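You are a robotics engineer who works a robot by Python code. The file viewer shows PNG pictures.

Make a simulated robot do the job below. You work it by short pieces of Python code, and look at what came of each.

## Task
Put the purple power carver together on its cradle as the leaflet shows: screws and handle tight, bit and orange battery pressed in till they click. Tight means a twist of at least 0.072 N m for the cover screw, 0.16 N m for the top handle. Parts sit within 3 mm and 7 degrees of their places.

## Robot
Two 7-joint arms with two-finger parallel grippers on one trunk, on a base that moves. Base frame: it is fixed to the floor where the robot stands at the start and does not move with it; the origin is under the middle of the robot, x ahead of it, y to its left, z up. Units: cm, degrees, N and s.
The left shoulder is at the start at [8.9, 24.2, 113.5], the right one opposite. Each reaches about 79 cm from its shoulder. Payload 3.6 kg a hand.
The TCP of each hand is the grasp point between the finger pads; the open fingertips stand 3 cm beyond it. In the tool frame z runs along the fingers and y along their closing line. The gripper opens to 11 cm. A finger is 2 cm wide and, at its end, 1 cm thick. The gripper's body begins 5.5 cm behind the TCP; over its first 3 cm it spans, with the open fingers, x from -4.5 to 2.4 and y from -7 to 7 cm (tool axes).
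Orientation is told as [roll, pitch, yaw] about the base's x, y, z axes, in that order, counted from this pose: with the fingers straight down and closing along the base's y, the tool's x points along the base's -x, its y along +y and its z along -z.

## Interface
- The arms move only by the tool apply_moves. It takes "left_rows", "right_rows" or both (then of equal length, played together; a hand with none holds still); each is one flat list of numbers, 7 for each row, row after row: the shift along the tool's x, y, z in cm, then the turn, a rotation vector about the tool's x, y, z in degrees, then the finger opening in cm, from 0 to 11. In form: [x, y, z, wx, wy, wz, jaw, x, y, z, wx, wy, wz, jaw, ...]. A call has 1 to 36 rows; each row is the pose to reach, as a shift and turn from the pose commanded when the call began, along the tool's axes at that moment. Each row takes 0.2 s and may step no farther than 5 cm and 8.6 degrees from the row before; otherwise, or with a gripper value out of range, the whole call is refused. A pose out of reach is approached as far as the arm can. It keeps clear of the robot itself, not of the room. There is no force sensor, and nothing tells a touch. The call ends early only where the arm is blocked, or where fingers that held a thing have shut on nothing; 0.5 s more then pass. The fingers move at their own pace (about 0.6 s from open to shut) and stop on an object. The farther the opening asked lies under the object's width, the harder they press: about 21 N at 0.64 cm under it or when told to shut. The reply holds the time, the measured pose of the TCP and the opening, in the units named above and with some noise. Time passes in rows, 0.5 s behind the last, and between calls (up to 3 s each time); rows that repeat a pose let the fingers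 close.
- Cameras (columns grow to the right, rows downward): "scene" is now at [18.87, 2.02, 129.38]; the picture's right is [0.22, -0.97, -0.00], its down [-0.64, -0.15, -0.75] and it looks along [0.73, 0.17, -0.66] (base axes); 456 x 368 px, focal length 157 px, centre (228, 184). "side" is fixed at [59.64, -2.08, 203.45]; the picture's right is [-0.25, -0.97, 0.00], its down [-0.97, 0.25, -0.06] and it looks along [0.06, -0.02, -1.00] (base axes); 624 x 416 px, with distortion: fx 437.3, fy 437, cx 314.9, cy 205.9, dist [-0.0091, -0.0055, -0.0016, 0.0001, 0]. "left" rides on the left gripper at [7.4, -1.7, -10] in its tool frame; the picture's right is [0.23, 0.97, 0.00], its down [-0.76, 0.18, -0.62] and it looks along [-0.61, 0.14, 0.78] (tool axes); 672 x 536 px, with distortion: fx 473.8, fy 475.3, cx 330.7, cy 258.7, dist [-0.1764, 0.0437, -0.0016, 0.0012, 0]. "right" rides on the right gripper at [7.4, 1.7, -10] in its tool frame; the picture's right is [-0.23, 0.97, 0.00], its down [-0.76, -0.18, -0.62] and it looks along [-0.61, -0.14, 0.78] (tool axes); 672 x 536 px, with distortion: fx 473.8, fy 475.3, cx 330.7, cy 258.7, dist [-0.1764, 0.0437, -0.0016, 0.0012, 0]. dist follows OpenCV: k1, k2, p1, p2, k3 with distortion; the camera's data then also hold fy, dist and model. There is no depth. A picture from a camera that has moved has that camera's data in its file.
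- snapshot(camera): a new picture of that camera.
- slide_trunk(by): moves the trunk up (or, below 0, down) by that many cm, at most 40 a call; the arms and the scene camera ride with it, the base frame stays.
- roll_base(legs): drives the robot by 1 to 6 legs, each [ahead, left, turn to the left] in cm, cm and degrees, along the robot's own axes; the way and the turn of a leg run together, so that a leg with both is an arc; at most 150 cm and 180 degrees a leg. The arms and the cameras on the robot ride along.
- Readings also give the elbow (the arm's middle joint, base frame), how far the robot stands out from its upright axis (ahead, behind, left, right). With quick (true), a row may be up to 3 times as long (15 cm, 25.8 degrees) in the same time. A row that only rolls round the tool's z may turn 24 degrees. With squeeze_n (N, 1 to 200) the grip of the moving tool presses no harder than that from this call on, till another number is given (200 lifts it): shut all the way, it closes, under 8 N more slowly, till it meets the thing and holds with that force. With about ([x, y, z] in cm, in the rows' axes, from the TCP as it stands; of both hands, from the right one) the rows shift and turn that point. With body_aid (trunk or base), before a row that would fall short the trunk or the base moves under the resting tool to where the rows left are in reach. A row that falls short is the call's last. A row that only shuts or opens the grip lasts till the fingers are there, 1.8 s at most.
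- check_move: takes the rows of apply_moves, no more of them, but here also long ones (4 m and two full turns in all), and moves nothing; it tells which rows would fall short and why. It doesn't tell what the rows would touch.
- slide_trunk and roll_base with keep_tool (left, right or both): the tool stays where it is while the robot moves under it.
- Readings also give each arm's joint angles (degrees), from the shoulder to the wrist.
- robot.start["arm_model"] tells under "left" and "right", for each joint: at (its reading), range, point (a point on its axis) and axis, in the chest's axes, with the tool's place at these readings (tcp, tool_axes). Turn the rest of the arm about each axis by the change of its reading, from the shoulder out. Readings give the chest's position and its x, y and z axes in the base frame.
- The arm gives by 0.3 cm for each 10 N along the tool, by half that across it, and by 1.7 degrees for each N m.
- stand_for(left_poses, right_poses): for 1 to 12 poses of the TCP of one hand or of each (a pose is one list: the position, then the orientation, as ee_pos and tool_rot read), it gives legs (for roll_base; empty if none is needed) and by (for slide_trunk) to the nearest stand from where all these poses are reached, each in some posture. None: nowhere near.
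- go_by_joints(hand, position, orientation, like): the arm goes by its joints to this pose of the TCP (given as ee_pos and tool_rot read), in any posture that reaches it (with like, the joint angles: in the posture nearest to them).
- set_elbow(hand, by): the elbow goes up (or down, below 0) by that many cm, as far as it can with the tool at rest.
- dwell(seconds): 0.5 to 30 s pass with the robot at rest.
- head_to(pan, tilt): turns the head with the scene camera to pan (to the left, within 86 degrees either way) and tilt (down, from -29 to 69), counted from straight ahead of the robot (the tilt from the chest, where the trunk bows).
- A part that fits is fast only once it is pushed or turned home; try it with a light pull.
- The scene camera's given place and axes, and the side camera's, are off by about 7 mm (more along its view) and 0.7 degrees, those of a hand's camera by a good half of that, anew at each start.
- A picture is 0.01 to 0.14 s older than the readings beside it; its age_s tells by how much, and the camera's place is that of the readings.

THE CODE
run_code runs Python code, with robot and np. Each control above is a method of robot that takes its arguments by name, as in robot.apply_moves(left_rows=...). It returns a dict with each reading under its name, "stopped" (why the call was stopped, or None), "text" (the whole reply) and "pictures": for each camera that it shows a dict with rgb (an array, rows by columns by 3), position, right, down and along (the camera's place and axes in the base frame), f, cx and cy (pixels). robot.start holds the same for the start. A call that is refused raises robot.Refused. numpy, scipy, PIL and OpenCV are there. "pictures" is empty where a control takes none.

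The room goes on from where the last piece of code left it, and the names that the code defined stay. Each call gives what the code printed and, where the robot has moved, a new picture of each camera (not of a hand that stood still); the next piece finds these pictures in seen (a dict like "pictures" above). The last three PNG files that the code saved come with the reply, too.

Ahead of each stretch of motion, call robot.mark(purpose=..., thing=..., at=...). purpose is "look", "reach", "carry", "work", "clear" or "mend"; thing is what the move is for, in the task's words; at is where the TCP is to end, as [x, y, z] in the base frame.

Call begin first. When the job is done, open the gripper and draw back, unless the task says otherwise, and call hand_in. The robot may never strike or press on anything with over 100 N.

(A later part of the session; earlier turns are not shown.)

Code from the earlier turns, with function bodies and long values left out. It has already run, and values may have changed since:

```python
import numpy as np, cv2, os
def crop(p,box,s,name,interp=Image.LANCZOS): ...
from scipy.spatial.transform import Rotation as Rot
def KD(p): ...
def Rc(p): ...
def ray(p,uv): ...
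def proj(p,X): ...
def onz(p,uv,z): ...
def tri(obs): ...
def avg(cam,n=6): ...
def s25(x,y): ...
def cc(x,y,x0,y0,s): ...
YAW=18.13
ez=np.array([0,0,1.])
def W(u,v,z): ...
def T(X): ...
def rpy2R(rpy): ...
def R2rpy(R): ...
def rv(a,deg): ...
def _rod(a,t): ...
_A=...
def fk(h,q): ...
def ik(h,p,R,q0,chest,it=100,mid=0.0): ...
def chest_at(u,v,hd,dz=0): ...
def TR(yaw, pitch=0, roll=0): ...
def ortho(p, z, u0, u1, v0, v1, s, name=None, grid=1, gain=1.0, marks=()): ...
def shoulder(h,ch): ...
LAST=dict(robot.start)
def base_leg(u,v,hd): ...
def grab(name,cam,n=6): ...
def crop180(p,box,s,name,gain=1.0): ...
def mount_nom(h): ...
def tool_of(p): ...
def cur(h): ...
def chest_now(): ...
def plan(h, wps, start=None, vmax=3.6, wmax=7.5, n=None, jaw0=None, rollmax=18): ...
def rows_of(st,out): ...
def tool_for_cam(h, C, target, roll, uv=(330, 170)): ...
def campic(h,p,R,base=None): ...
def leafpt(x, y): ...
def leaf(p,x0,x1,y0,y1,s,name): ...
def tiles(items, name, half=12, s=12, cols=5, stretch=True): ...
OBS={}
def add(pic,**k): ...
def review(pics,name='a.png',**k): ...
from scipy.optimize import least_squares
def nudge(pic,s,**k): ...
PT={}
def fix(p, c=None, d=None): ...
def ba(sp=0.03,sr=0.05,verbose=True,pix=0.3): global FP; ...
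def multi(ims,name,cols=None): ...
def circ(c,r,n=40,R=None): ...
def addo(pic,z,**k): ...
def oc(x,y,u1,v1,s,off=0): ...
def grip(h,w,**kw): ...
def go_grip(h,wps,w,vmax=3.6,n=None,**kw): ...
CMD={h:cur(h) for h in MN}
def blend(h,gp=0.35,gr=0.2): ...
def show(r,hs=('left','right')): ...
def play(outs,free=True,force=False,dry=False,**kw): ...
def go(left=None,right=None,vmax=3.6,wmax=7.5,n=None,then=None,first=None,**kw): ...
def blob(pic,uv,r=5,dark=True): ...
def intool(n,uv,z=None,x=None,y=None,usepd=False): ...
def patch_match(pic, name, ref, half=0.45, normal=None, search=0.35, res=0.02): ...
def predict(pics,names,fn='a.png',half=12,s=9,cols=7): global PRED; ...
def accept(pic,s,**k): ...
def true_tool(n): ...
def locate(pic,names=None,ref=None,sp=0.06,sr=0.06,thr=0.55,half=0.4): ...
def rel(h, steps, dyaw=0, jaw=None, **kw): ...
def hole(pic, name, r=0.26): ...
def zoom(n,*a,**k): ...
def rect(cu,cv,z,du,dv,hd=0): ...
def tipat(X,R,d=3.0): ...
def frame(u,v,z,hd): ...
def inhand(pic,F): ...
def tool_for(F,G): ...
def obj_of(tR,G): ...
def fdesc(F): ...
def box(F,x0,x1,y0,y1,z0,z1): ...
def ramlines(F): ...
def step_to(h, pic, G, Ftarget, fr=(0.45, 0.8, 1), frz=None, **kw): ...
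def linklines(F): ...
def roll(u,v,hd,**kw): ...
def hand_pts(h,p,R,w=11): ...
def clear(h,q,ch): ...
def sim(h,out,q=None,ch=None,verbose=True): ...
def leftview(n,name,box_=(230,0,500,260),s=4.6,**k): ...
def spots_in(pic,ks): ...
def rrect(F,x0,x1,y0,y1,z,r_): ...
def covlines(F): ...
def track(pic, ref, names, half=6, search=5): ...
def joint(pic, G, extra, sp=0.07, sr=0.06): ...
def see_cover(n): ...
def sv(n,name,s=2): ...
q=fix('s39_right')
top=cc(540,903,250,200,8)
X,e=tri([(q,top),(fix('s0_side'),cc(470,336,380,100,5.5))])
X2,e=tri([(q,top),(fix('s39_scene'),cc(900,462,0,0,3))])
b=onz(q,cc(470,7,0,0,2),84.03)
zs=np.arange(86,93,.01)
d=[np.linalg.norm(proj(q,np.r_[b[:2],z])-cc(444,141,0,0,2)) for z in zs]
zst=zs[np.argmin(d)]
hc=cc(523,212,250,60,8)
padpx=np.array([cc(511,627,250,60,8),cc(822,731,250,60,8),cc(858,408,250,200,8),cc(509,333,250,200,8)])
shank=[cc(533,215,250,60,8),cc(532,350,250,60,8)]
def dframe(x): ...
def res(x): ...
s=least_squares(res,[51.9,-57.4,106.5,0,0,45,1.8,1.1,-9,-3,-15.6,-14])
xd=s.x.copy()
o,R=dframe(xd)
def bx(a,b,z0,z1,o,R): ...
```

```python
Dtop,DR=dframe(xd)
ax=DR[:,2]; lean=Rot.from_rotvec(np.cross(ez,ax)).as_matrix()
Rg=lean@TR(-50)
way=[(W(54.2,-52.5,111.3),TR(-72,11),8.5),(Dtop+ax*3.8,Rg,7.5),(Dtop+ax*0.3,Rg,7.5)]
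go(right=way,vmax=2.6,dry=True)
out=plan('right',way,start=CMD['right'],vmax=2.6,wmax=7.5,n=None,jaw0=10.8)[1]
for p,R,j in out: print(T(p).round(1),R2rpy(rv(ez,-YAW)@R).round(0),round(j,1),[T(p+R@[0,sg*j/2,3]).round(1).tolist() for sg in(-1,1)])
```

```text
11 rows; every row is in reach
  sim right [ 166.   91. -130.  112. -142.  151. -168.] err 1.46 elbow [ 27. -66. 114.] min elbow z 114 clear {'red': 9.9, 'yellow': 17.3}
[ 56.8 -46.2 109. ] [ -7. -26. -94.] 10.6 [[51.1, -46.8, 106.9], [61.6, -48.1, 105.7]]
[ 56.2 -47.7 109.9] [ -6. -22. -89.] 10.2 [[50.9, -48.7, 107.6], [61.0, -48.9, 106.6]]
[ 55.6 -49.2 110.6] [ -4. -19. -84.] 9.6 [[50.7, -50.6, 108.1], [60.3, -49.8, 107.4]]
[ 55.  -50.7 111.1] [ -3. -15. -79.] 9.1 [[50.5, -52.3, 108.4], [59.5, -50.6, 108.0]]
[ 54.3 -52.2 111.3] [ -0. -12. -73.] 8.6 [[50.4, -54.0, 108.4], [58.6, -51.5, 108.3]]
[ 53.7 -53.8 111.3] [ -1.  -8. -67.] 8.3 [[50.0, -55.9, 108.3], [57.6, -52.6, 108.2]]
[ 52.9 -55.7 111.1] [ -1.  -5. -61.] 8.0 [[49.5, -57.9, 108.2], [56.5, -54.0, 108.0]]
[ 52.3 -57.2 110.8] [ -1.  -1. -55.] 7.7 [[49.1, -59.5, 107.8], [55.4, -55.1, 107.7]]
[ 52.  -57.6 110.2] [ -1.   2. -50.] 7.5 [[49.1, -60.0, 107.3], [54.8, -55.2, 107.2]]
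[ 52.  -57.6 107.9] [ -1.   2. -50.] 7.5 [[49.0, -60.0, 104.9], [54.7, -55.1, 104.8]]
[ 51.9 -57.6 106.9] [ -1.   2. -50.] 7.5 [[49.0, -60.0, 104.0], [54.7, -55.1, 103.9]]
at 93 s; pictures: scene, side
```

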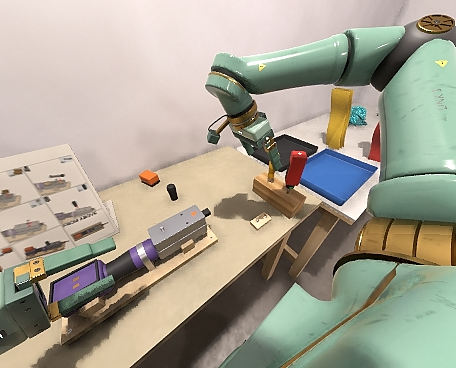

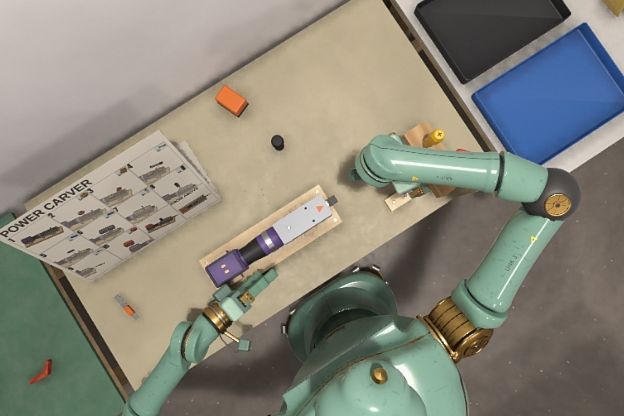

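```python
def best(h,p,R,ch,q0=None):
    q0=np.array(LAST[h+'_joint angles']) if q0 is None else q0
    qq,e,el=ik(h,p,R,q0,ch,it=200,mid=0.3); rng=_A[h]['rng']
    return np.round(qq),round(e,2),T(el).round(0),round(float(np.minimum(qq-rng[:,0],rng[:,1]-qq).min()))
c0=chest_now()
for dz in (0,8,14):
    ch=(c0[0]+[0,0,dz],c0[1]); print('dz',dz)
    for nm,p,yw in [('grasp',(51.9,-57.6,102.2),-50),('lift',(51.9,-57.6,111),-50),('scr',(51.6,-43,103),-90),('scr',(51.6,-43,103),-135),('covN',(58.8,-22,116),-90),('covN',(58.8,-22,116),-135),('covF',(62.5,-22,111),-135)]:
        print('  ',nm,yw,*best('right',W(*p),TR(yw),ch))
    print('   left',*best('left',*cur('left'),ch))
```

```text
dz 0
   grasp -50 [ 117.   94.  -90.  117. -132.  132. -155.] 0.0 [ 25. -66. 114.] 17
   lift -50 [ 168.   87. -128.  110. -147.  160. -170.] 1.96 [ 28. -66. 116.] 2
   scr -90 [ 126.   78.  -97.  133. -117.  123.  -77.] 0.0 [ 33. -65. 117.] 11
   scr -135 [ 125.   78.  -96.  133. -118.  123.  -32.] 0.0 [ 33. -65. 117.] 11
   covN -90 [137.  31. -94. 101. -98. 121. -59.] 0.0 [ 48. -48. 130.] 33
   covN -135 [ 136.   31.  -93.  101. -100.  122.  -14.] 0.0 [ 48. -48. 129.] 34
   covF -135 [ 129.   30.  -96.   99. -103.  116.  -14.] 0.0 [ 50. -48. 126.] 41
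   left [  63.   60.  -57.  138.  -97.   41. -128.] 0.0 [ 39.  39. 104.] 6
dz 8
   grasp -50 [ 110.   96.  -98.  119. -126.  111. -143.] 0.0 [ 24. -66. 121.] 25
   lift -50 [ 118.   94.  -89.  117. -133.  135. -156.] 0.0 [ 26. -66. 122.] 16
   scr -90 [ 113.   80. -101.  135. -123.  108.  -69.] 0.0 [ 33. -65. 122.] 9
   scr -135 [ 112.   80.  -99.  135. -123.  108.  -24.] 0.0 [ 33. -65. 122.] 9
   covN -90 [ 127.   33.  -95.  110. -102.  111.  -49.] 0.0 [ 50. -49. 133.] 34
   covN -135 [ 126.   33.  -94.  110. -104.  113.   -5.] 0.0 [ 50. -49. 133.] 34
   covF -135 [ 120.   32.  -97.  105. -108.  107.   -6.] 0.0 [ 51. -49. 130.] 39
   left [  54.   59.  -64.  133.  -97.   33. -139.] 0.0 [ 37.  39. 109.] 11
dz 14
   grasp -50 [ 103.   95. -104.  118. -125.   95. -135.] 0.0 [ 25. -66. 127.] 26
   lift -50 [ 112.   96.  -95.  119. -128.  118. -146.] 0.0 [ 24. -66. 127.] 25
   scr -90 [ 103.   79. -104.  134. -128.   97.  -63.] 0.0 [ 33. -65. 127.] 10
   scr -135 [ 101.   79. -102.  134. -128.   98.  -19.] 0.0 [ 33. -65. 127.] 10
   covN -90 [ 120.   34.  -98.  114. -107.  104.  -43.] 0.0 [ 51. -50. 136.] 30
   covN -135 [ 119.   34.  -96.  114. -109.  106.    1.] 0.0 [ 51. -50. 135.] 30
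   covF -135 [ 113.   32.  -99.  108. -113.  102.   -2.] 0.0 [ 52. -49. 132.] 36
   left [  47.   57.  -67.  126.  -93.   29. -151.] 0.0 [ 36.  38. 112.] 18
at 93 s; pictures: none, as the robot has not moved
```

```python
robot.mark(purpose='reach',thing='screwdriver',at=list(Dtop-ax*4.6))
r=robot.slide_trunk(by=12,keep_tool='both'); show(r); print(r['stopped'])
blend('left',1,1); blend('right',1,1)
go(right=way,vmax=2.6,dry=True)
```

```text
t 95.6 stopped: None chest [ 18.7 -10.8 125.6]
  left w 10.77 q [  43.   54.  -61.  121.  -90.   36. -154.] elb [ 34.  37. 110.]
  right w 10.8 q [ 125.   49. -128.  109. -125.  120.  -70.] elb [ 41. -57. 135.]
None
  meas left [ 53.76  -3.87 102.19] [-68.07  -8.71   5.73] meas-cmd [-0.12 -0.07 -0.21] [-0.03  0.21 -0.03]
  meas right [ 57.17 -45.67 108.61] [ -7.39 -26.92 -96.06] meas-cmd [ 0.14  0.03 -0.05] [ 0.08  0.26 -0.28]
11 rows; every row is in reach
  sim right [ 144.   88. -139.  111. -123.  110. -143.] err 0.0 elbow [ 25. -66. 126.] min elbow z 126 clear {'red': 12.1, 'yellow': 17.5}
at 96 s; pictures: scene, side
```

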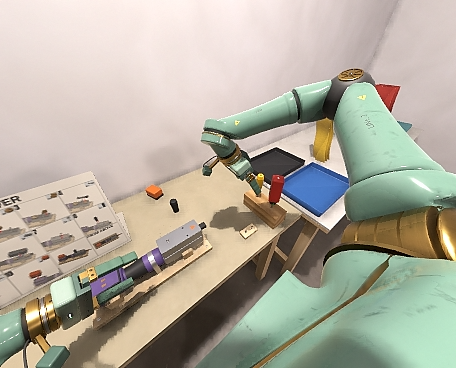

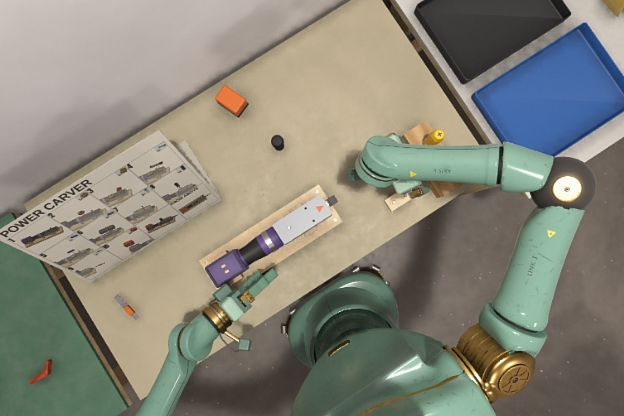

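```python
go(right=way,vmax=2.6)
grab('s40_right','right'); grab('s40_left','left')
zoom('s40_right',(130,0,530,400),3,'a.png',gain=1.1,lines=[(l,1) for l in bx(xd[6],xd[6],0,-10.5,Dtop,DR)],pts=[Dtop])
```

```text
t 98.3 stopped: None chest [ 18.7 -10.9 125.7]
  right w 7.37 q [ 134.   89. -128.  111. -124.  111. -144.] elb [ 25. -66. 126.]
   {"right joints allow a turn about the tool's z of": [310.0, -20.0]}
  meas right [ 51.89 -57.63 106.75] [ -0.52   1.54 -49.78] meas-cmd [-0.05 -0.05 -0.15] [ 0.06 -0.21  0.22]
at 98 s; pictures: scene, right, side, a.png
```

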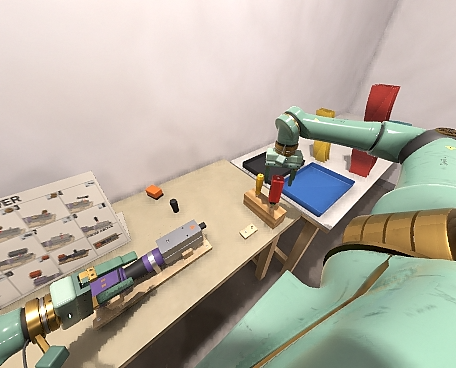

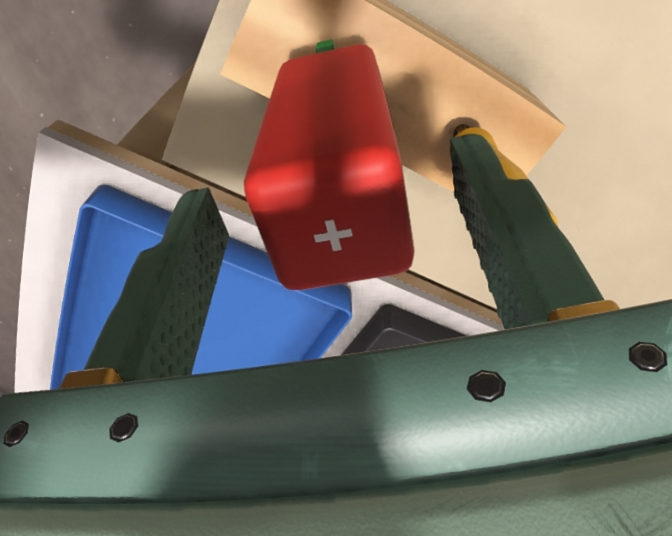

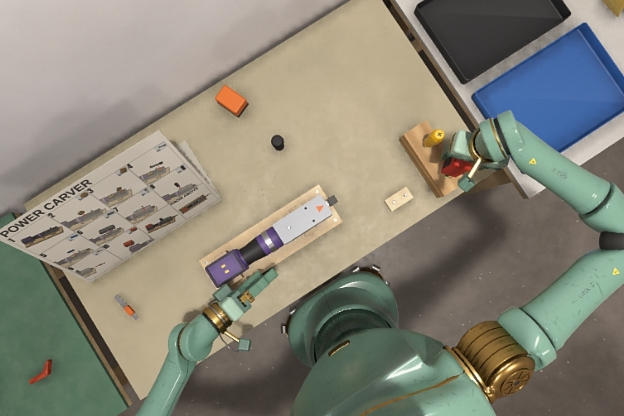

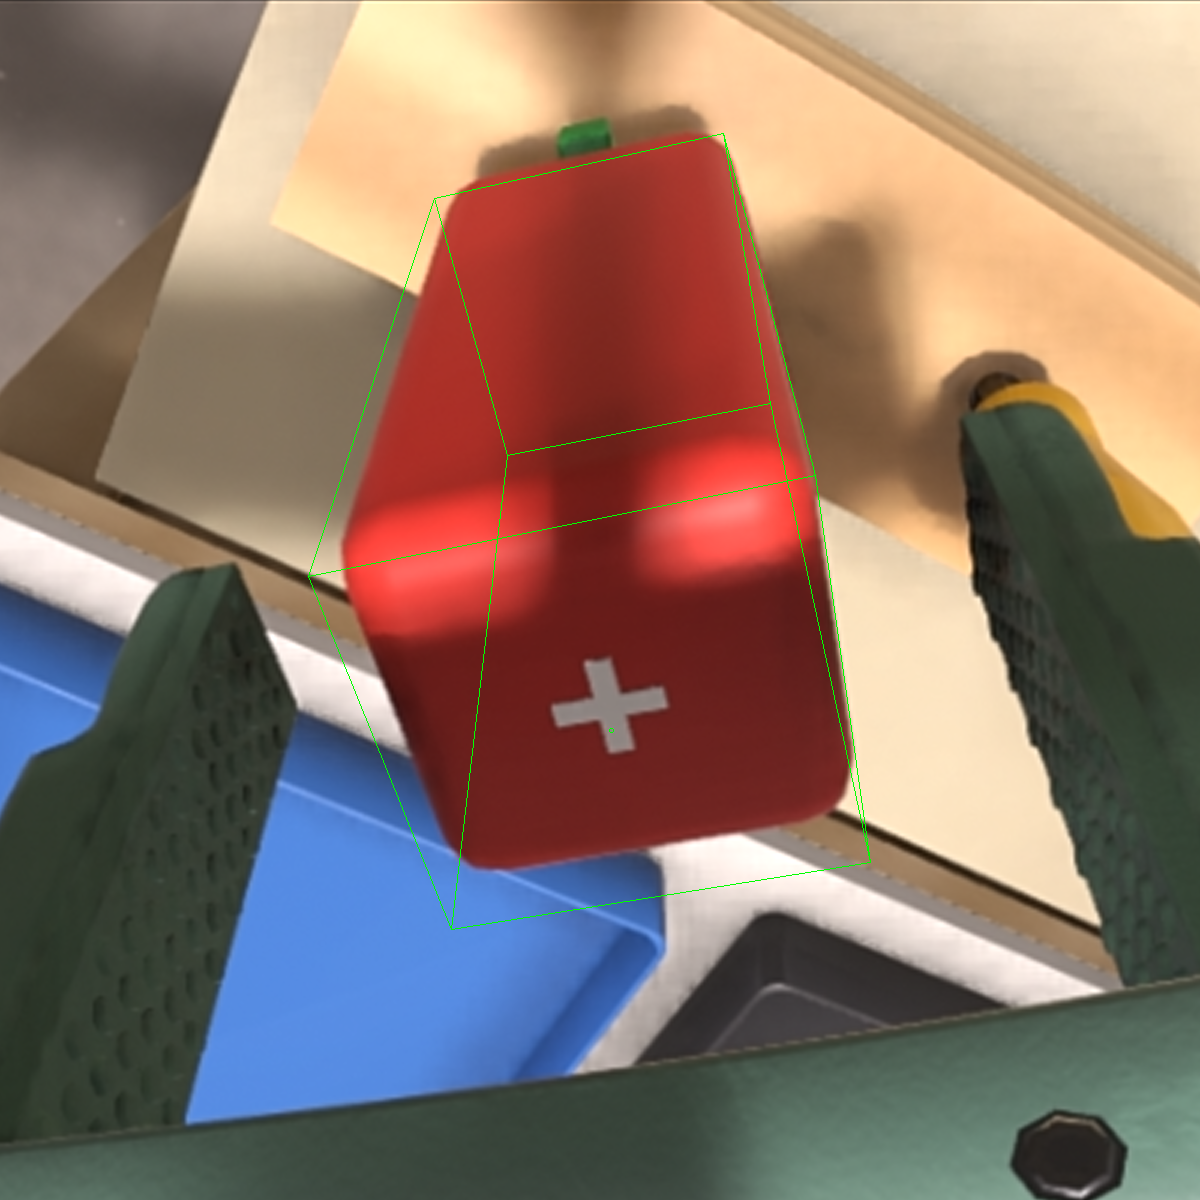

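```python
q40=fix('s40_right'); top40=cc(609,706,130,0,3)
X,e=tri([(q,top),(q40,top40)]); print(T(X),e)
X,e=tri([(q,cc(531,262,0,0,2)),(q40,cc(271,222,130,0,3))]); print('stNR',T(X),e)
print(intool('s40_right',top40,z=0.3))
a=intool('s40_right',cc(554,717,130,0,3),z=.3); b=intool('s40_right',cc(666,696,130,0,3),z=.3); print(a,b,np.degrees(np.arctan2(-(b-a)[0],(b-a)[1])))
a=intool('s40_right',cc(510,868,130,0,3),z=.5); b=intool('s40_right',cc(800,820,130,0,3),z=.5); print(a,b,np.degrees(np.arctan2(-(b-a)[0],(b-a)[1])))
a=intool('s40_right',cc(490,178,130,0,3),z=10.6); b=intool('s40_right',cc(690,133,130,0,3),z=10.6); print(a,b,np.degrees(np.arctan2(-(b-a)[0],(b-a)[1])))
zoom('s39_right',(200,40,320,160),8,'a.png',gain=1.3)
```

```text
[ 51.888 -57.456 106.575] [array([-1.6, -1.1]), array([1.6, 3.5])]
stNR [ 46.095 -60.439  90.916] [array([0.9, 0.3]), array([-0.6, -1.2])]
[0.163 0.08  0.3  ]
[ 0.152 -0.428  0.3  ] [0.16  0.596 0.3  ] -0.44894484429417614
[-1.708 -1.352  0.5  ] [-1.712  1.559  0.5  ] 0.06933957467460802
[ 2.25  -1.201 10.6  ] [ 2.244  1.69  10.6  ] 0.11686315696077927
at 98 s; pictures: a.png
```

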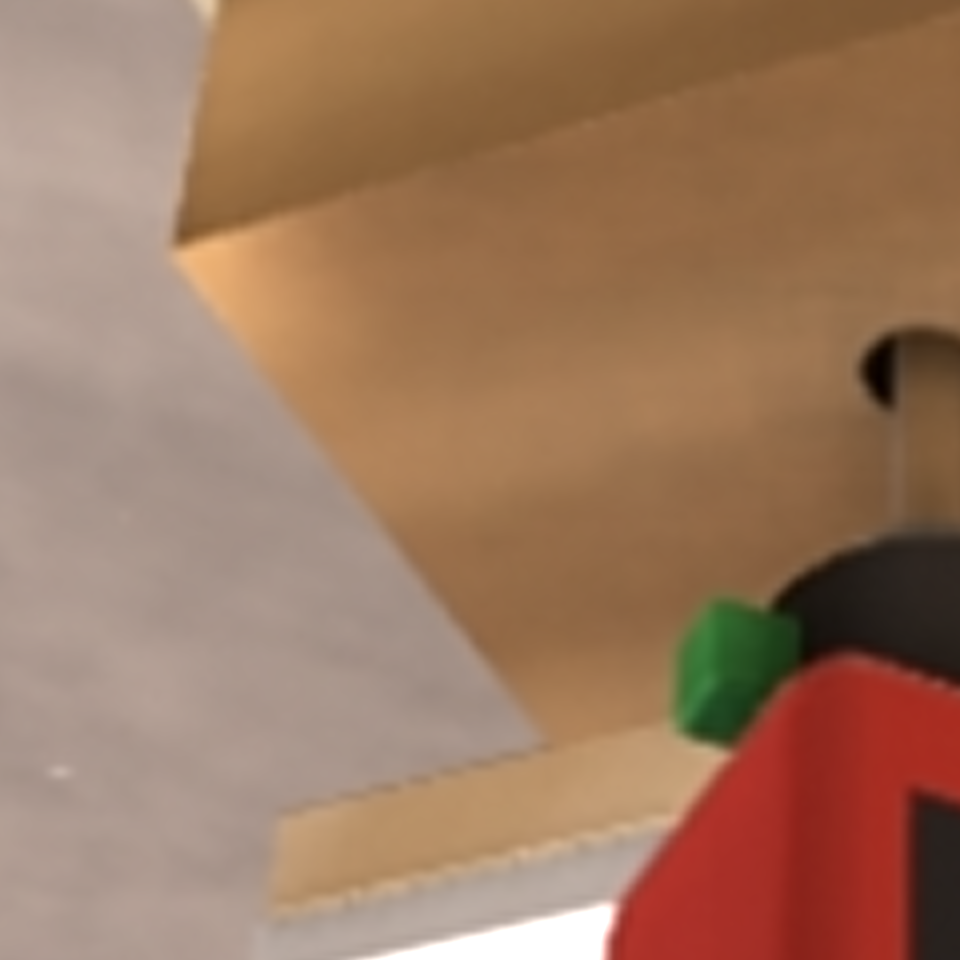

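```python
add('s39_right',stNR=cc(547,743,200,40,8),stNL=cc(172,248,200,40,8)); add('s40_right',stNR=cc(271,222,130,0,3))
p,R=cur('right'); pg=p+R@[0.16,0.12,4.95]
go(right=[(pg,CMD['right'][1],5.6)],vmax=2.2,then={'right':0},free=False)
grab('s41_right','right')
sv('s41_right','a.png')
```

```text
t 100.7 stopped: None chest [ 18.7 -10.9 125.7]
  right w 4.18 q [ 127.   88. -131.  111. -121.   98. -138.] elb [ 25. -66. 126.]
   {"right joints allow a turn about the tool's z of": [310.0, -30.0]}
  meas right [ 51.6  -57.55 101.83] [ -0.57   1.8  -49.73] meas-cmd [-0.15 -0.19  0.02] [0.21 0.03 0.23]
at 101 s; pictures: scene, right, side, a.png
```

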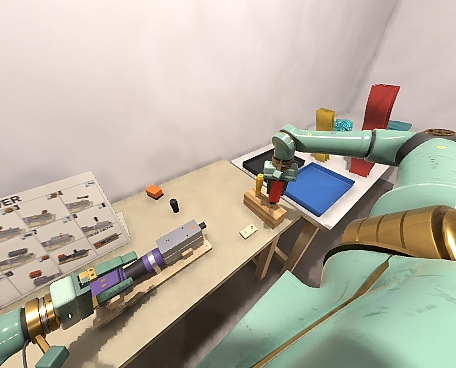

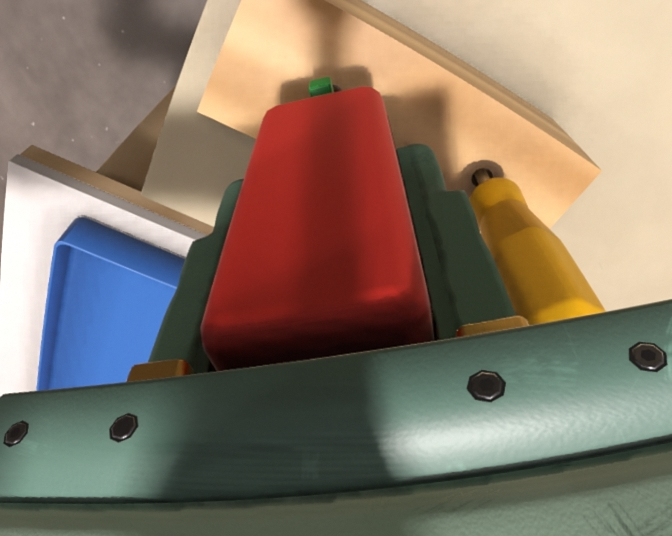

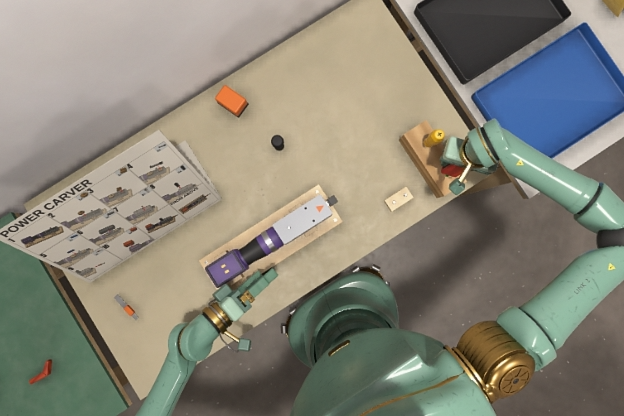

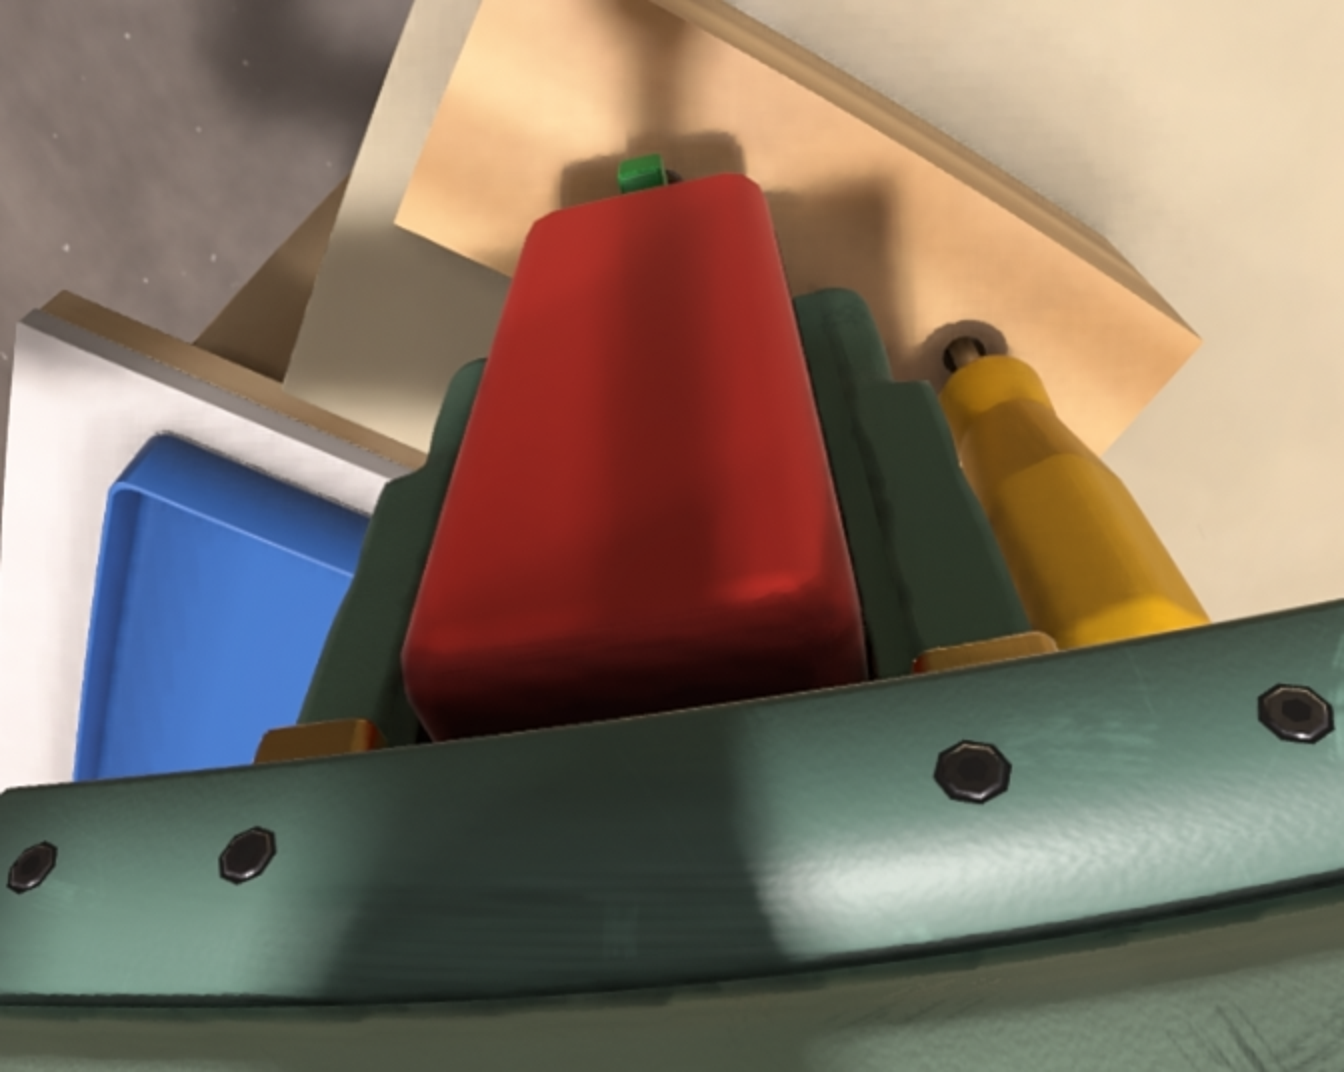

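```python
GR41=cur('right')
pl,Rl=CMD['left']; C=fix('s40_left')['position']; print(T(C))
keys=dict(scr1=PT['scr1'],scr2=PT['scr2'],hole=W(51.4,-57.3,91),bN=PT['bossN'],bF=PT['bossF'],bFup=PT['bossF']+[0,0,5],stud=W(60.7,-16,96),studup=W(60.7,-16,99),csNR=PT['csNR'])
def viewfrom(pic,Rw,dp):
    qq=dict(fix(pic)); 
    for k in('right','down','along'): qq[k]=Rw@qq[k]
    qq['position']=qq['position']+dp; return qq
for a in (0,-12,-15):
    qq=viewfrom('s40_left',rv(ez,a),np.zeros(3)); print(a,{k:proj(qq,v).round().tolist() for k,v in keys.items()})
Rw=rv(ez,-14); pl2=C+Rw@(pl-C); Rl2=Rw@Rl; print(T(pl2)); print(hand_pts('left',pl2,Rl2).round(1)[-6:])
p,R=CMD['right']
wayR=[(p-R[:,2]*8.0,R,0)]
go(left=[(pl2,Rl2,10.8)],right=wayR,vmax=2.2,dry=True)
```

```text
[ 44.993   4.409 106.668]
0 {'scr1': [349.0, -99.0], 'scr2': [335.0, -106.0], 'hole': [264.0, -126.0], 'bN': [339.0, 74.0], 'bF': [332.0, 123.0], 'bFup': [262.0, 130.0], 'stud': [348.0, 154.0], 'studup': [298.0, 160.0], 'csNR': [425.0, 7.0]}
-12 {'scr1': [344.0, 10.0], 'scr2': [331.0, 5.0], 'hole': [264.0, -7.0], 'bN': [347.0, 170.0], 'bF': [344.0, 217.0], 'bFup': [276.0, 228.0], 'stud': [362.0, 246.0], 'studup': [313.0, 255.0], 'csNR': [425.0, 100.0]}
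-15 {'scr1': [344.0, 35.0], 'scr2': [331.0, 30.0], 'hole': [265.0, 20.0], 'bN': [350.0, 193.0], 'bF': [348.0, 240.0], 'bFup': [281.0, 252.0], 'stud': [366.0, 268.0], 'studup': [318.0, 278.0], 'csNR': [426.0, 122.0]}
[ 51.498  -5.746 102.192]
[[ 51.  -10.9 107.2]
 [ 53.5  -6.4  95.3]
 [ 49.  -10.7 106.9]
 [ 51.5  -6.1  95. ]
 [ 42.6   4.1 106.5]
 [ 44.5   2.6 105.8]]
6 rows; every row is in reach
  sim left [  41.   47.  -55.  117.  -87.   55. -170.] err 0.53 elbow [ 35.  35. 108.] min elbow z 108 clear {'red': 60.5, 'yellow': 62.6}
  sim right [ 135.   88. -125.  110. -125.  117. -147.] err 0.01 elbow [ 25. -66. 127.] min elbow z 126 clear {'red': 7.6, 'yellow': 13.2}
at 101 s; pictures: scene, side
```

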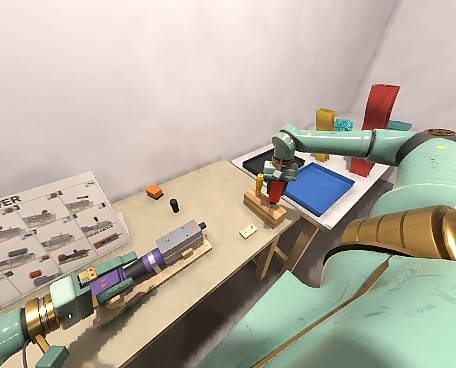

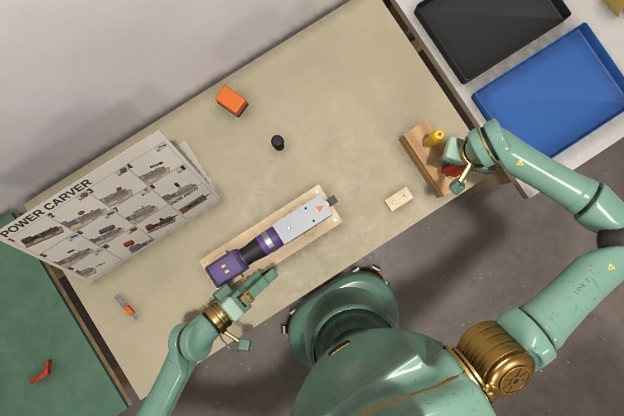

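```python
s2=T(PT['scr2'])
wayR=[(p-R[:,2]*4.0,R,0),(p-R[:,2]*7.6,R,0),(W(51.8,-55.5,110.6),TR(-58),0),(W(51.6,-50.0,109.8),TR(-80),0),(W(s2[0],s2[1],106.0),TR(-90),0)]
robot.mark(purpose='carry',thing='screwdriver',at=list(wayR[-1][0]))
out=plan('right',wayR,start=CMD['right'],vmax=2.2,wmax=7.5)[1]
print([T(o[0]+o[1][:,2]*17.8).round(2).tolist() for o in out])
go(left=[(pl2,Rl2,10.8)],right=wayR,vmax=2.2)
grab('s42_right','right'); grab('s42_left','left')
zoom('s42_right',(270,10,390,130),9,'a.png',pts=[PT['scr2'],PT['scr1']])
zoom('s42_left',(240,0,400,100),8,'b.png',pts=[PT['scr2'],PT['scr1']])
```

```text
[[51.29, -57.12, 84.66], [51.34, -57.15, 86.59], [51.4, -57.18, 88.68], [51.47, -57.21, 90.89], [51.65, -56.64, 92.37], [51.76, -54.82, 92.78], [51.68, -53.0, 92.62], [51.63, -51.22, 92.31], [51.59, -49.6, 91.84], [51.57, -48.14, 90.6], [51.56, -46.88, 88.84], [51.56, -46.48, 88.2]]
t 103.5 stopped: None chest [ 18.7 -10.9 125.7]
  left w 10.77 q [  46.   49.  -62.  117.  -82.   50. -172.] elb [ 36.  35. 109.]
  right w 4.18 q [ 120.   78. -118.  126. -120.  102.  -76.] elb [ 30. -65. 128.]
   {"left joints allow a turn about the tool's z of": [0.0, -360.0], "right joints allow a turn about the tool's z of": [250.0, -100.0]}
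  meas left [ 51.61  -5.76 102.27] [-67.88  -8.68  -8.33] meas-cmd [ 0.11 -0.02  0.08] [ 0.19  0.   -0.03]
  meas right [ 51.6  -46.52 106.11] [ -0.05  -0.29 -89.71] meas-cmd [ 0.03 -0.03  0.11] [-0.29  0.04  0.29]
at 104 s; pictures: scene, right, left, side, a.png, b.png
```

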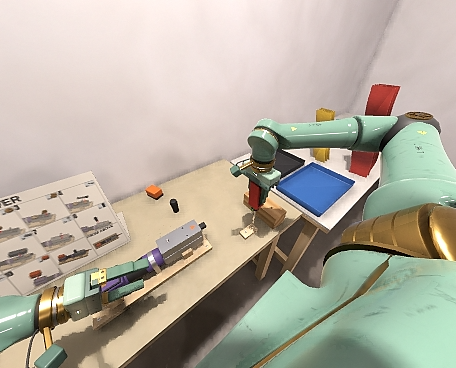

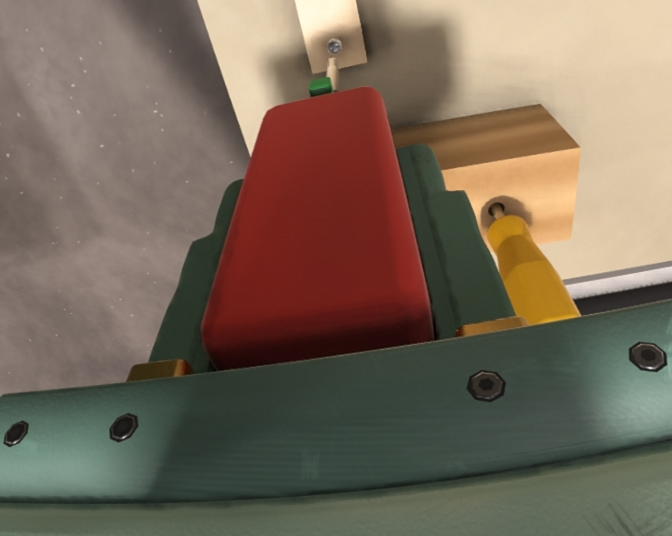

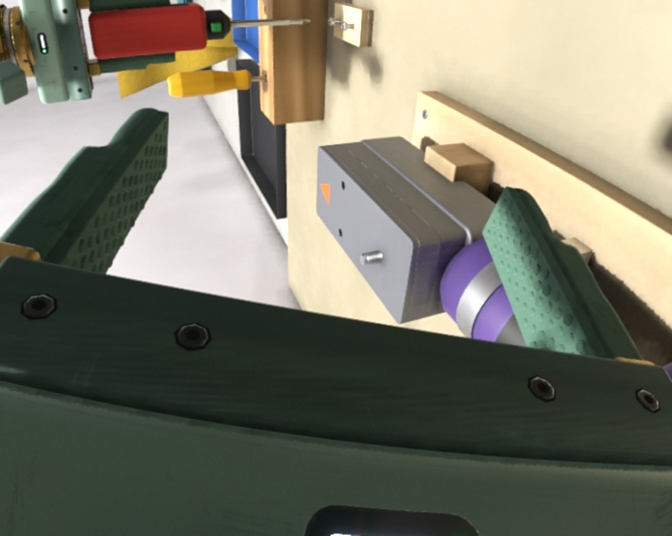

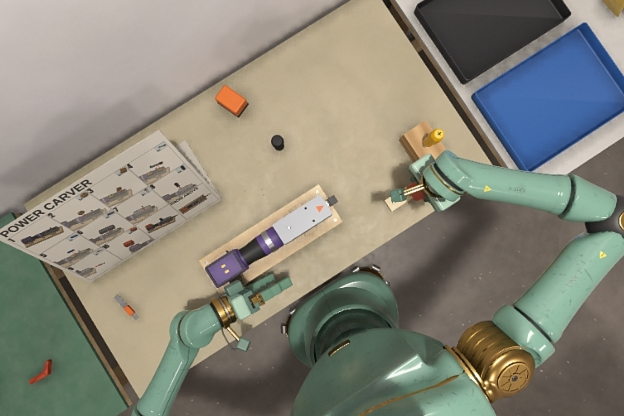

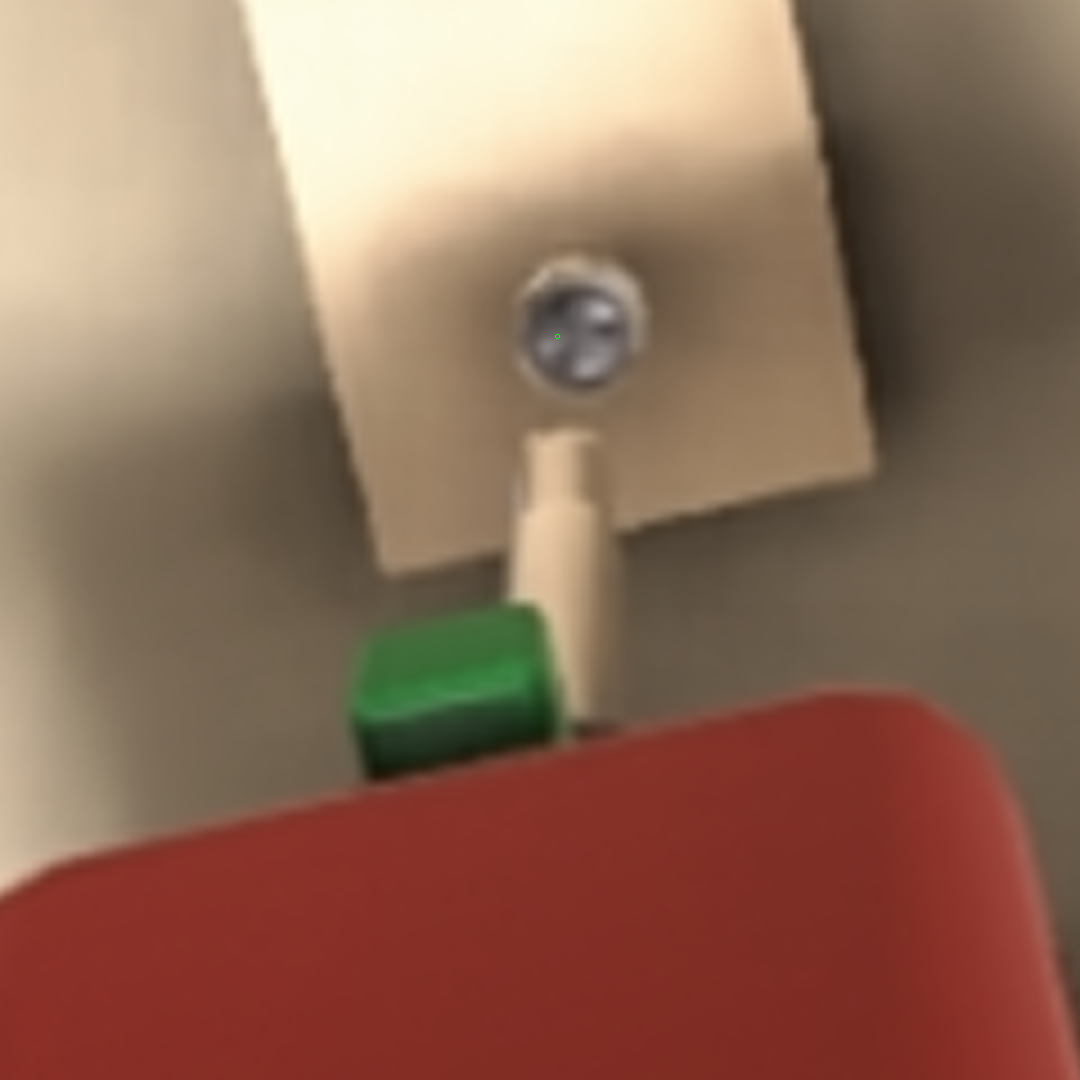

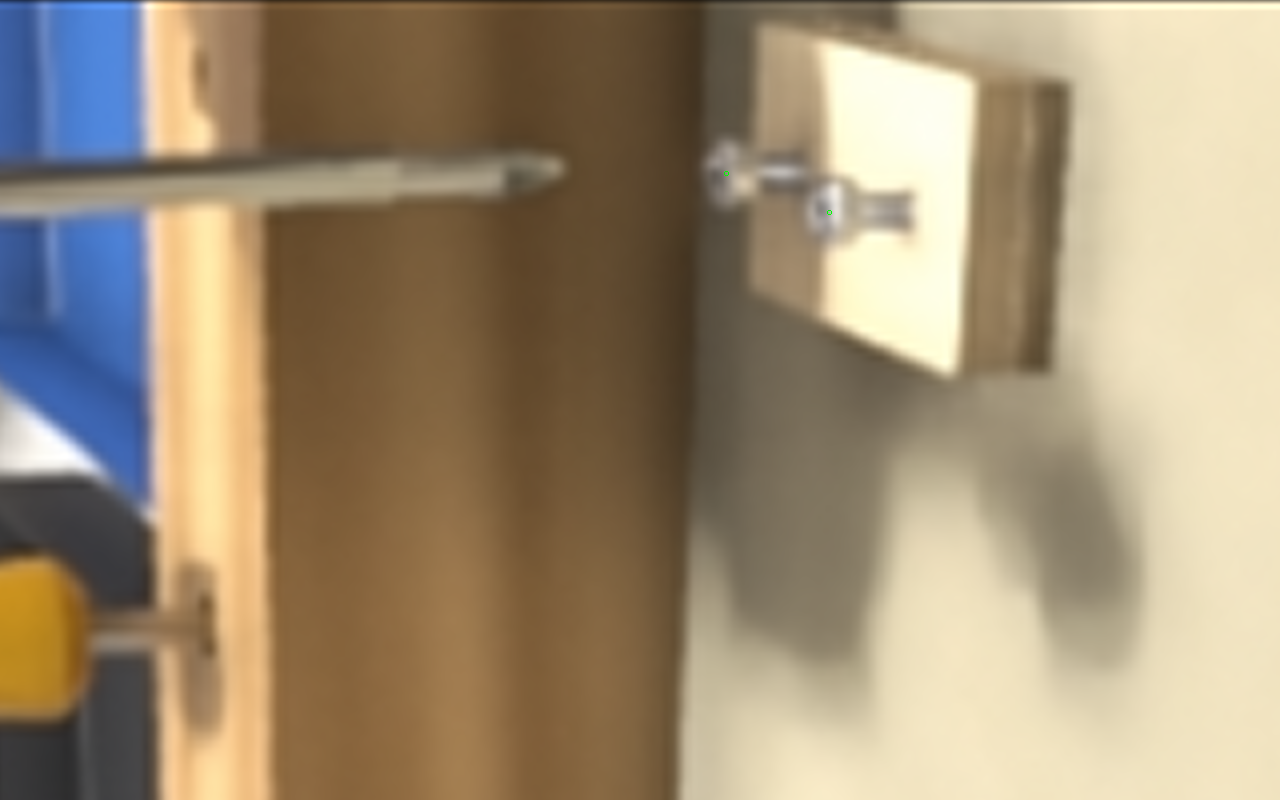

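```python
PT['hN']=W(58.82,-22.07,94.82); PT['hF']=W(62.53,-22.08,94.82)
zoom('s42_left',(310,95,440,275),6,'a.png',pts=[PT[k] for k in('hN','hF','csNR')])
zoom('s42_right',(315,30,355,80),22,'b.png',gain=1.2)
zoom('s42_left',(280,5,360,45),16,'c.png',gain=1.1)
```

```text
at 104 s; pictures: a.png, b.png, c.png
```

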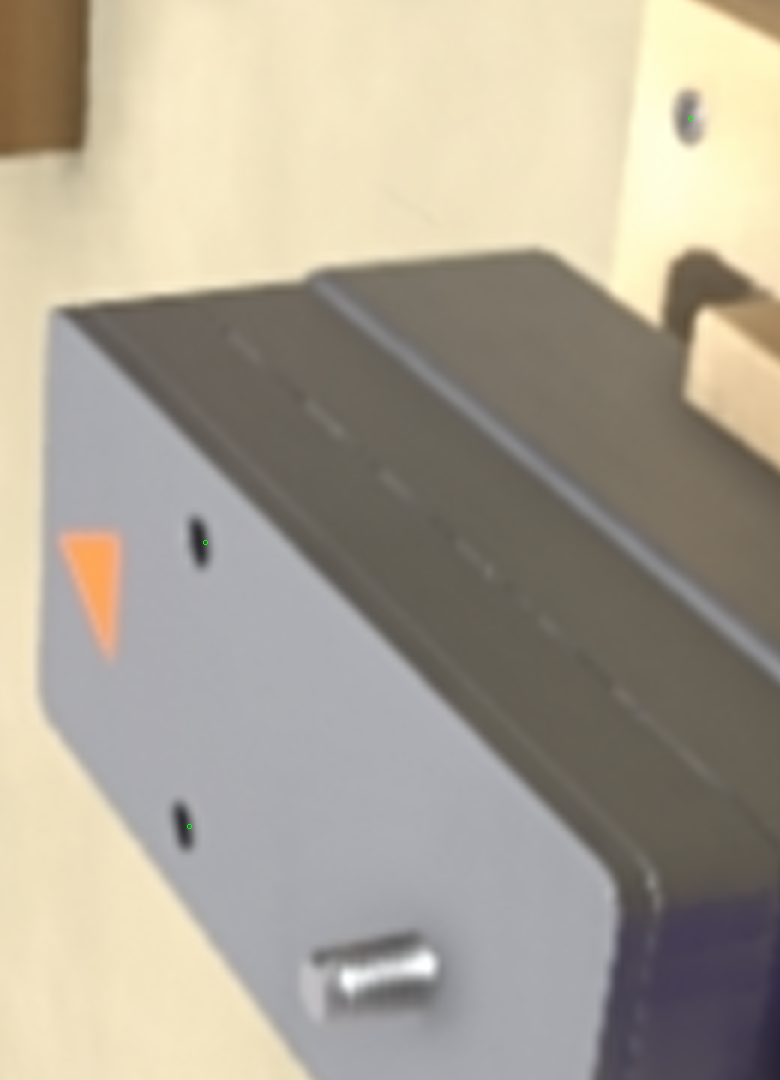

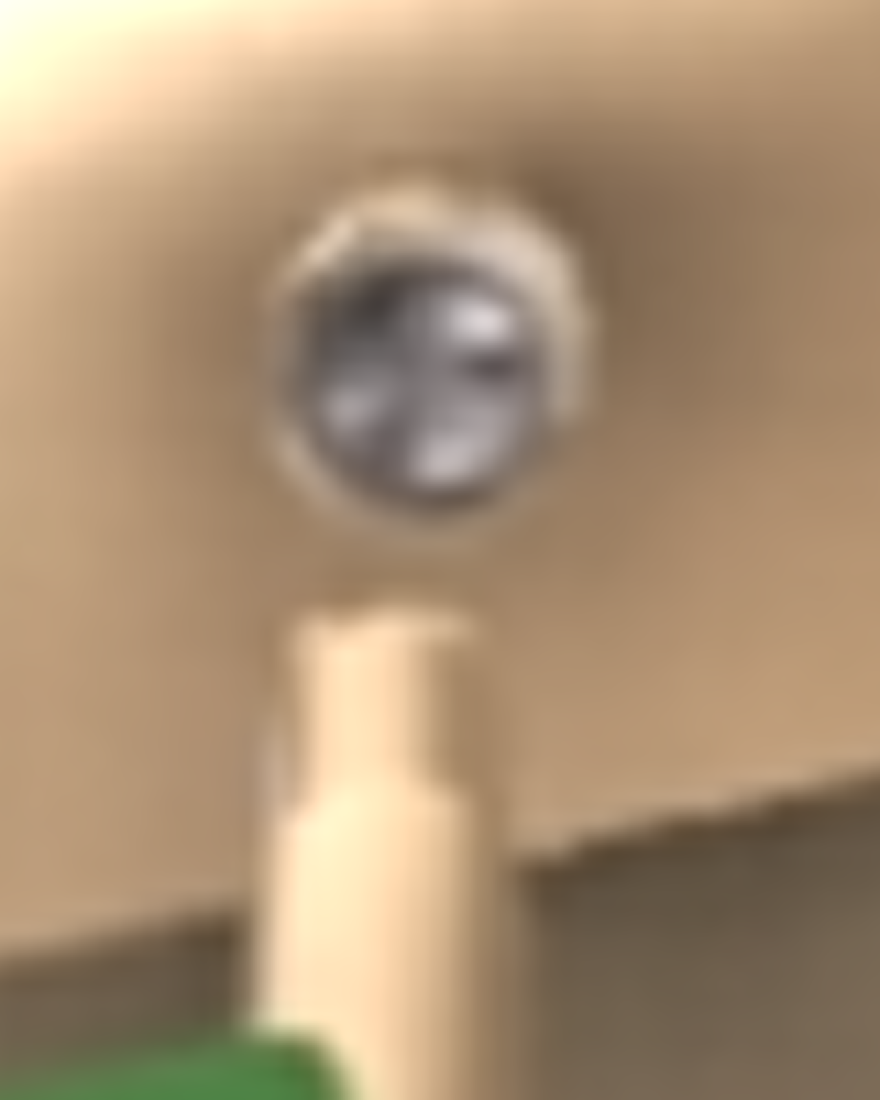

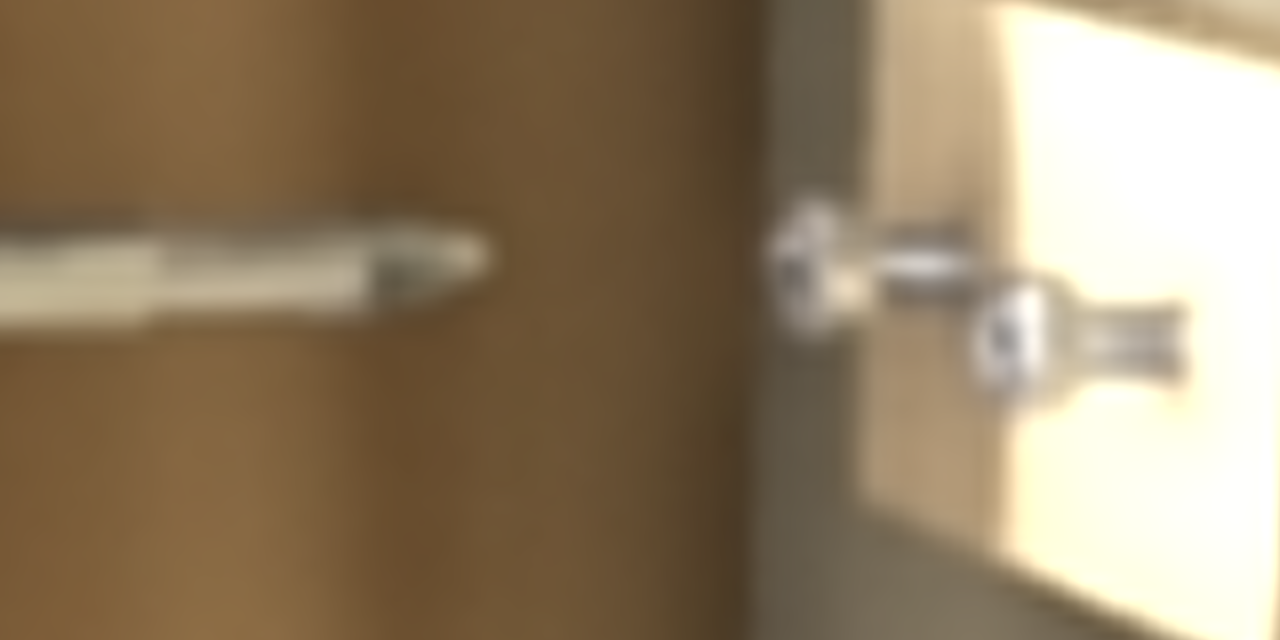

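```python
add('s42_left',scr2=cc(797,268,280,5,16),scr1=cc(1003,338,280,5,16),csNR=cc(690,117,310,95,6),hN=cc(200,542,310,95,6),hF=cc(183,826,310,95,6))
add('s42_right',scr2=cc(428,378,315,30,22))
locate('s42_left'); locate('s42_right')
L,Rr=fix('s42_left'),fix('s42_right'); t,R=true_tool('s42_right')
S,e=tri([(L,OBS[('s42_left','scr2')]),(Rr,OBS[('s42_right','scr2')])]); print('screw',T(S),e)
for nm,a,b in [('step',cc(143,277,280,5,16),cc(390,908,315,30,22)),('shoulder',cc(355,268,280,5,16),cc(390,712,315,30,22))]:
    X,e=tri([(L,a),(Rr,b)]); print(nm,T(X),e,'tool',R.T@(X-t))
def on_axis(qq,uv,o,a):
    d=ray(qq,uv); s=np.linalg.lstsq(np.c_[d,-a],o-qq['position'],rcond=None)[0]; return qq['position']+d*s[0]
Xt=on_axis(L,cc(495,257,280,5,16),X,R[:,2]); print('tip',T(Xt),R.T@(Xt-t))
print('body bottom edge',[intool('s42_right',cc(*k,270,10,9),z=5.65).round(2) for k in [(100,858),(800,695)]])
zoom('s42_left',(70,0,330,70),5,'a.png',gain=1.1,lines=[(np.array([t,t+R[:,2]*5,t+R[:,2]*10,t+R[:,2]*17.4]),1)])
```

```text
located s42_left [ 51.628  -5.769 102.215] [-67.83  -8.67  -8.34] res {'scr2': 0.3, 'scr1': 0.3, 'csNR': 0.7, 'hN': 0.0, 'hF': 0.2}
  located s42_right [ 51.474 -46.497 106.111] [ -0.09  -0.28 -89.72] res {'scr2': 0.1}
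screw [ 51.582 -46.476  86.466] [array([-0. , -0.1]), array([ 0.1, -0. ])]
step [ 51.514 -46.518  91.056] [array([-0.1, -0.5]), array([ 0.8, -0.4])] tool [ 0.053  0.064 15.055]
shoulder [ 51.504 -46.47   89.607] [array([-0. , -0.3]), array([ 0.5, -0.2])] tool [ 0.107  0.057 16.504]
tip [ 51.484 -46.478  88.622] [ 0.105  0.038 17.489]
body bottom edge [array([ 2.08, -1.31,  5.65]), array([2.12, 1.39, 5.65])]
at 104 s; pictures: a.png
```

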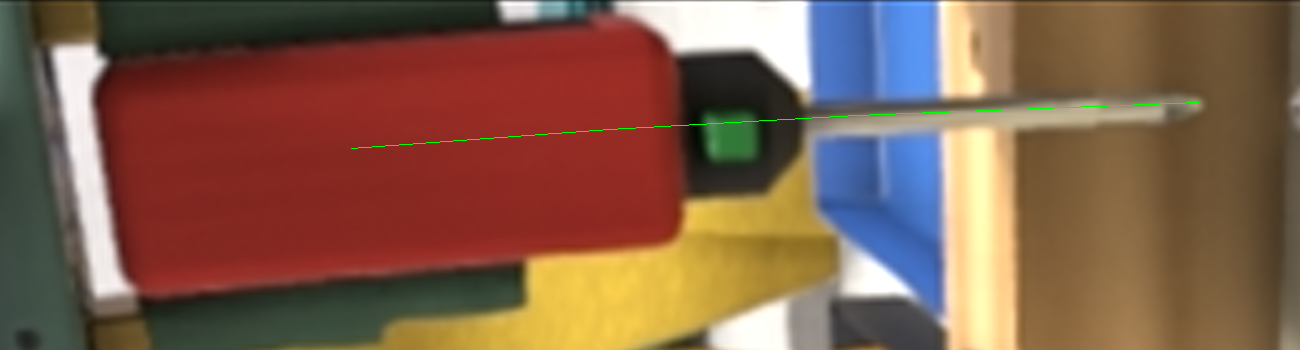

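```python
TIP=np.array([0.10,0.05,17.47]); STEP=np.array([0.06,0.06,15.05])
PT['scr2']=S
def tipnow(pic):
    t,R=true_tool(pic); return t+R@TIP
def tipmove(pic,target,fr=(0.4,0.8,1),frz=None,level=1.0,dyaw=0,off=None):
    # move the driver's tip (or a point off) from where the picture shows it to target, and level the tool
    off=TIP if off is None else off
    t,R=true_tool(pic); d=np.array(target)-(t+R@off); w=np.cross(R[:,2],-ez)*level
    p,Rk=CMD['right']; c=p+Rk@off; out=[]
    for a,b in zip(fr,frz or fr):
        Rn=rv(ez,dyaw*a)@Rot.from_rotvec(w*a).as_matrix()@Rk; out.append((c+d*[a,a,b]-Rn@off,Rn,0))
    print('  tip step',T(d).round(3),'level',np.degrees(w).round(2)); return play({'right':out},free=False)
robot.mark(purpose='reach',thing='cover screw',at=list(S+[0,0,17.2]))
tipmove('s42_right',S+[0,0,0.45],fr=(.6,1,1),frz=(.35,.8,1),level=0.5)
def look(k,box_r=(305,30,365,90),box_l=(290,0,370,50),pts=()):
    grab('s%d_right'%k,'right'); grab('s%d_left'%k,'left')
    zoom('s%d_right'%k,box_r,18,'a.png',gain=1.2,pts=pts); zoom('s%d_left'%k,box_l,16,'b.png',gain=1.1,pts=pts)
look(43)
```

```text
tip step [ 0.086  0.006 -1.724] level [ 0.15  0.   -0.  ]
t 104.7 stopped: None chest [ 18.7 -10.9 125.7]
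  right w 4.18 q [ 118.   79. -119.  125. -120.   98.  -74.] elb [ 30. -65. 128.]
   {"right joints allow a turn about the tool's z of": [250.0, -100.0]}
  meas right [ 51.55 -46.45 104.48] [  0.18   0.17 -89.63] meas-cmd [-0.1   0.08  0.17] [ 0.09 -0.14  0.32]
at 105 s; pictures: scene, right, side, a.png, b.png
```

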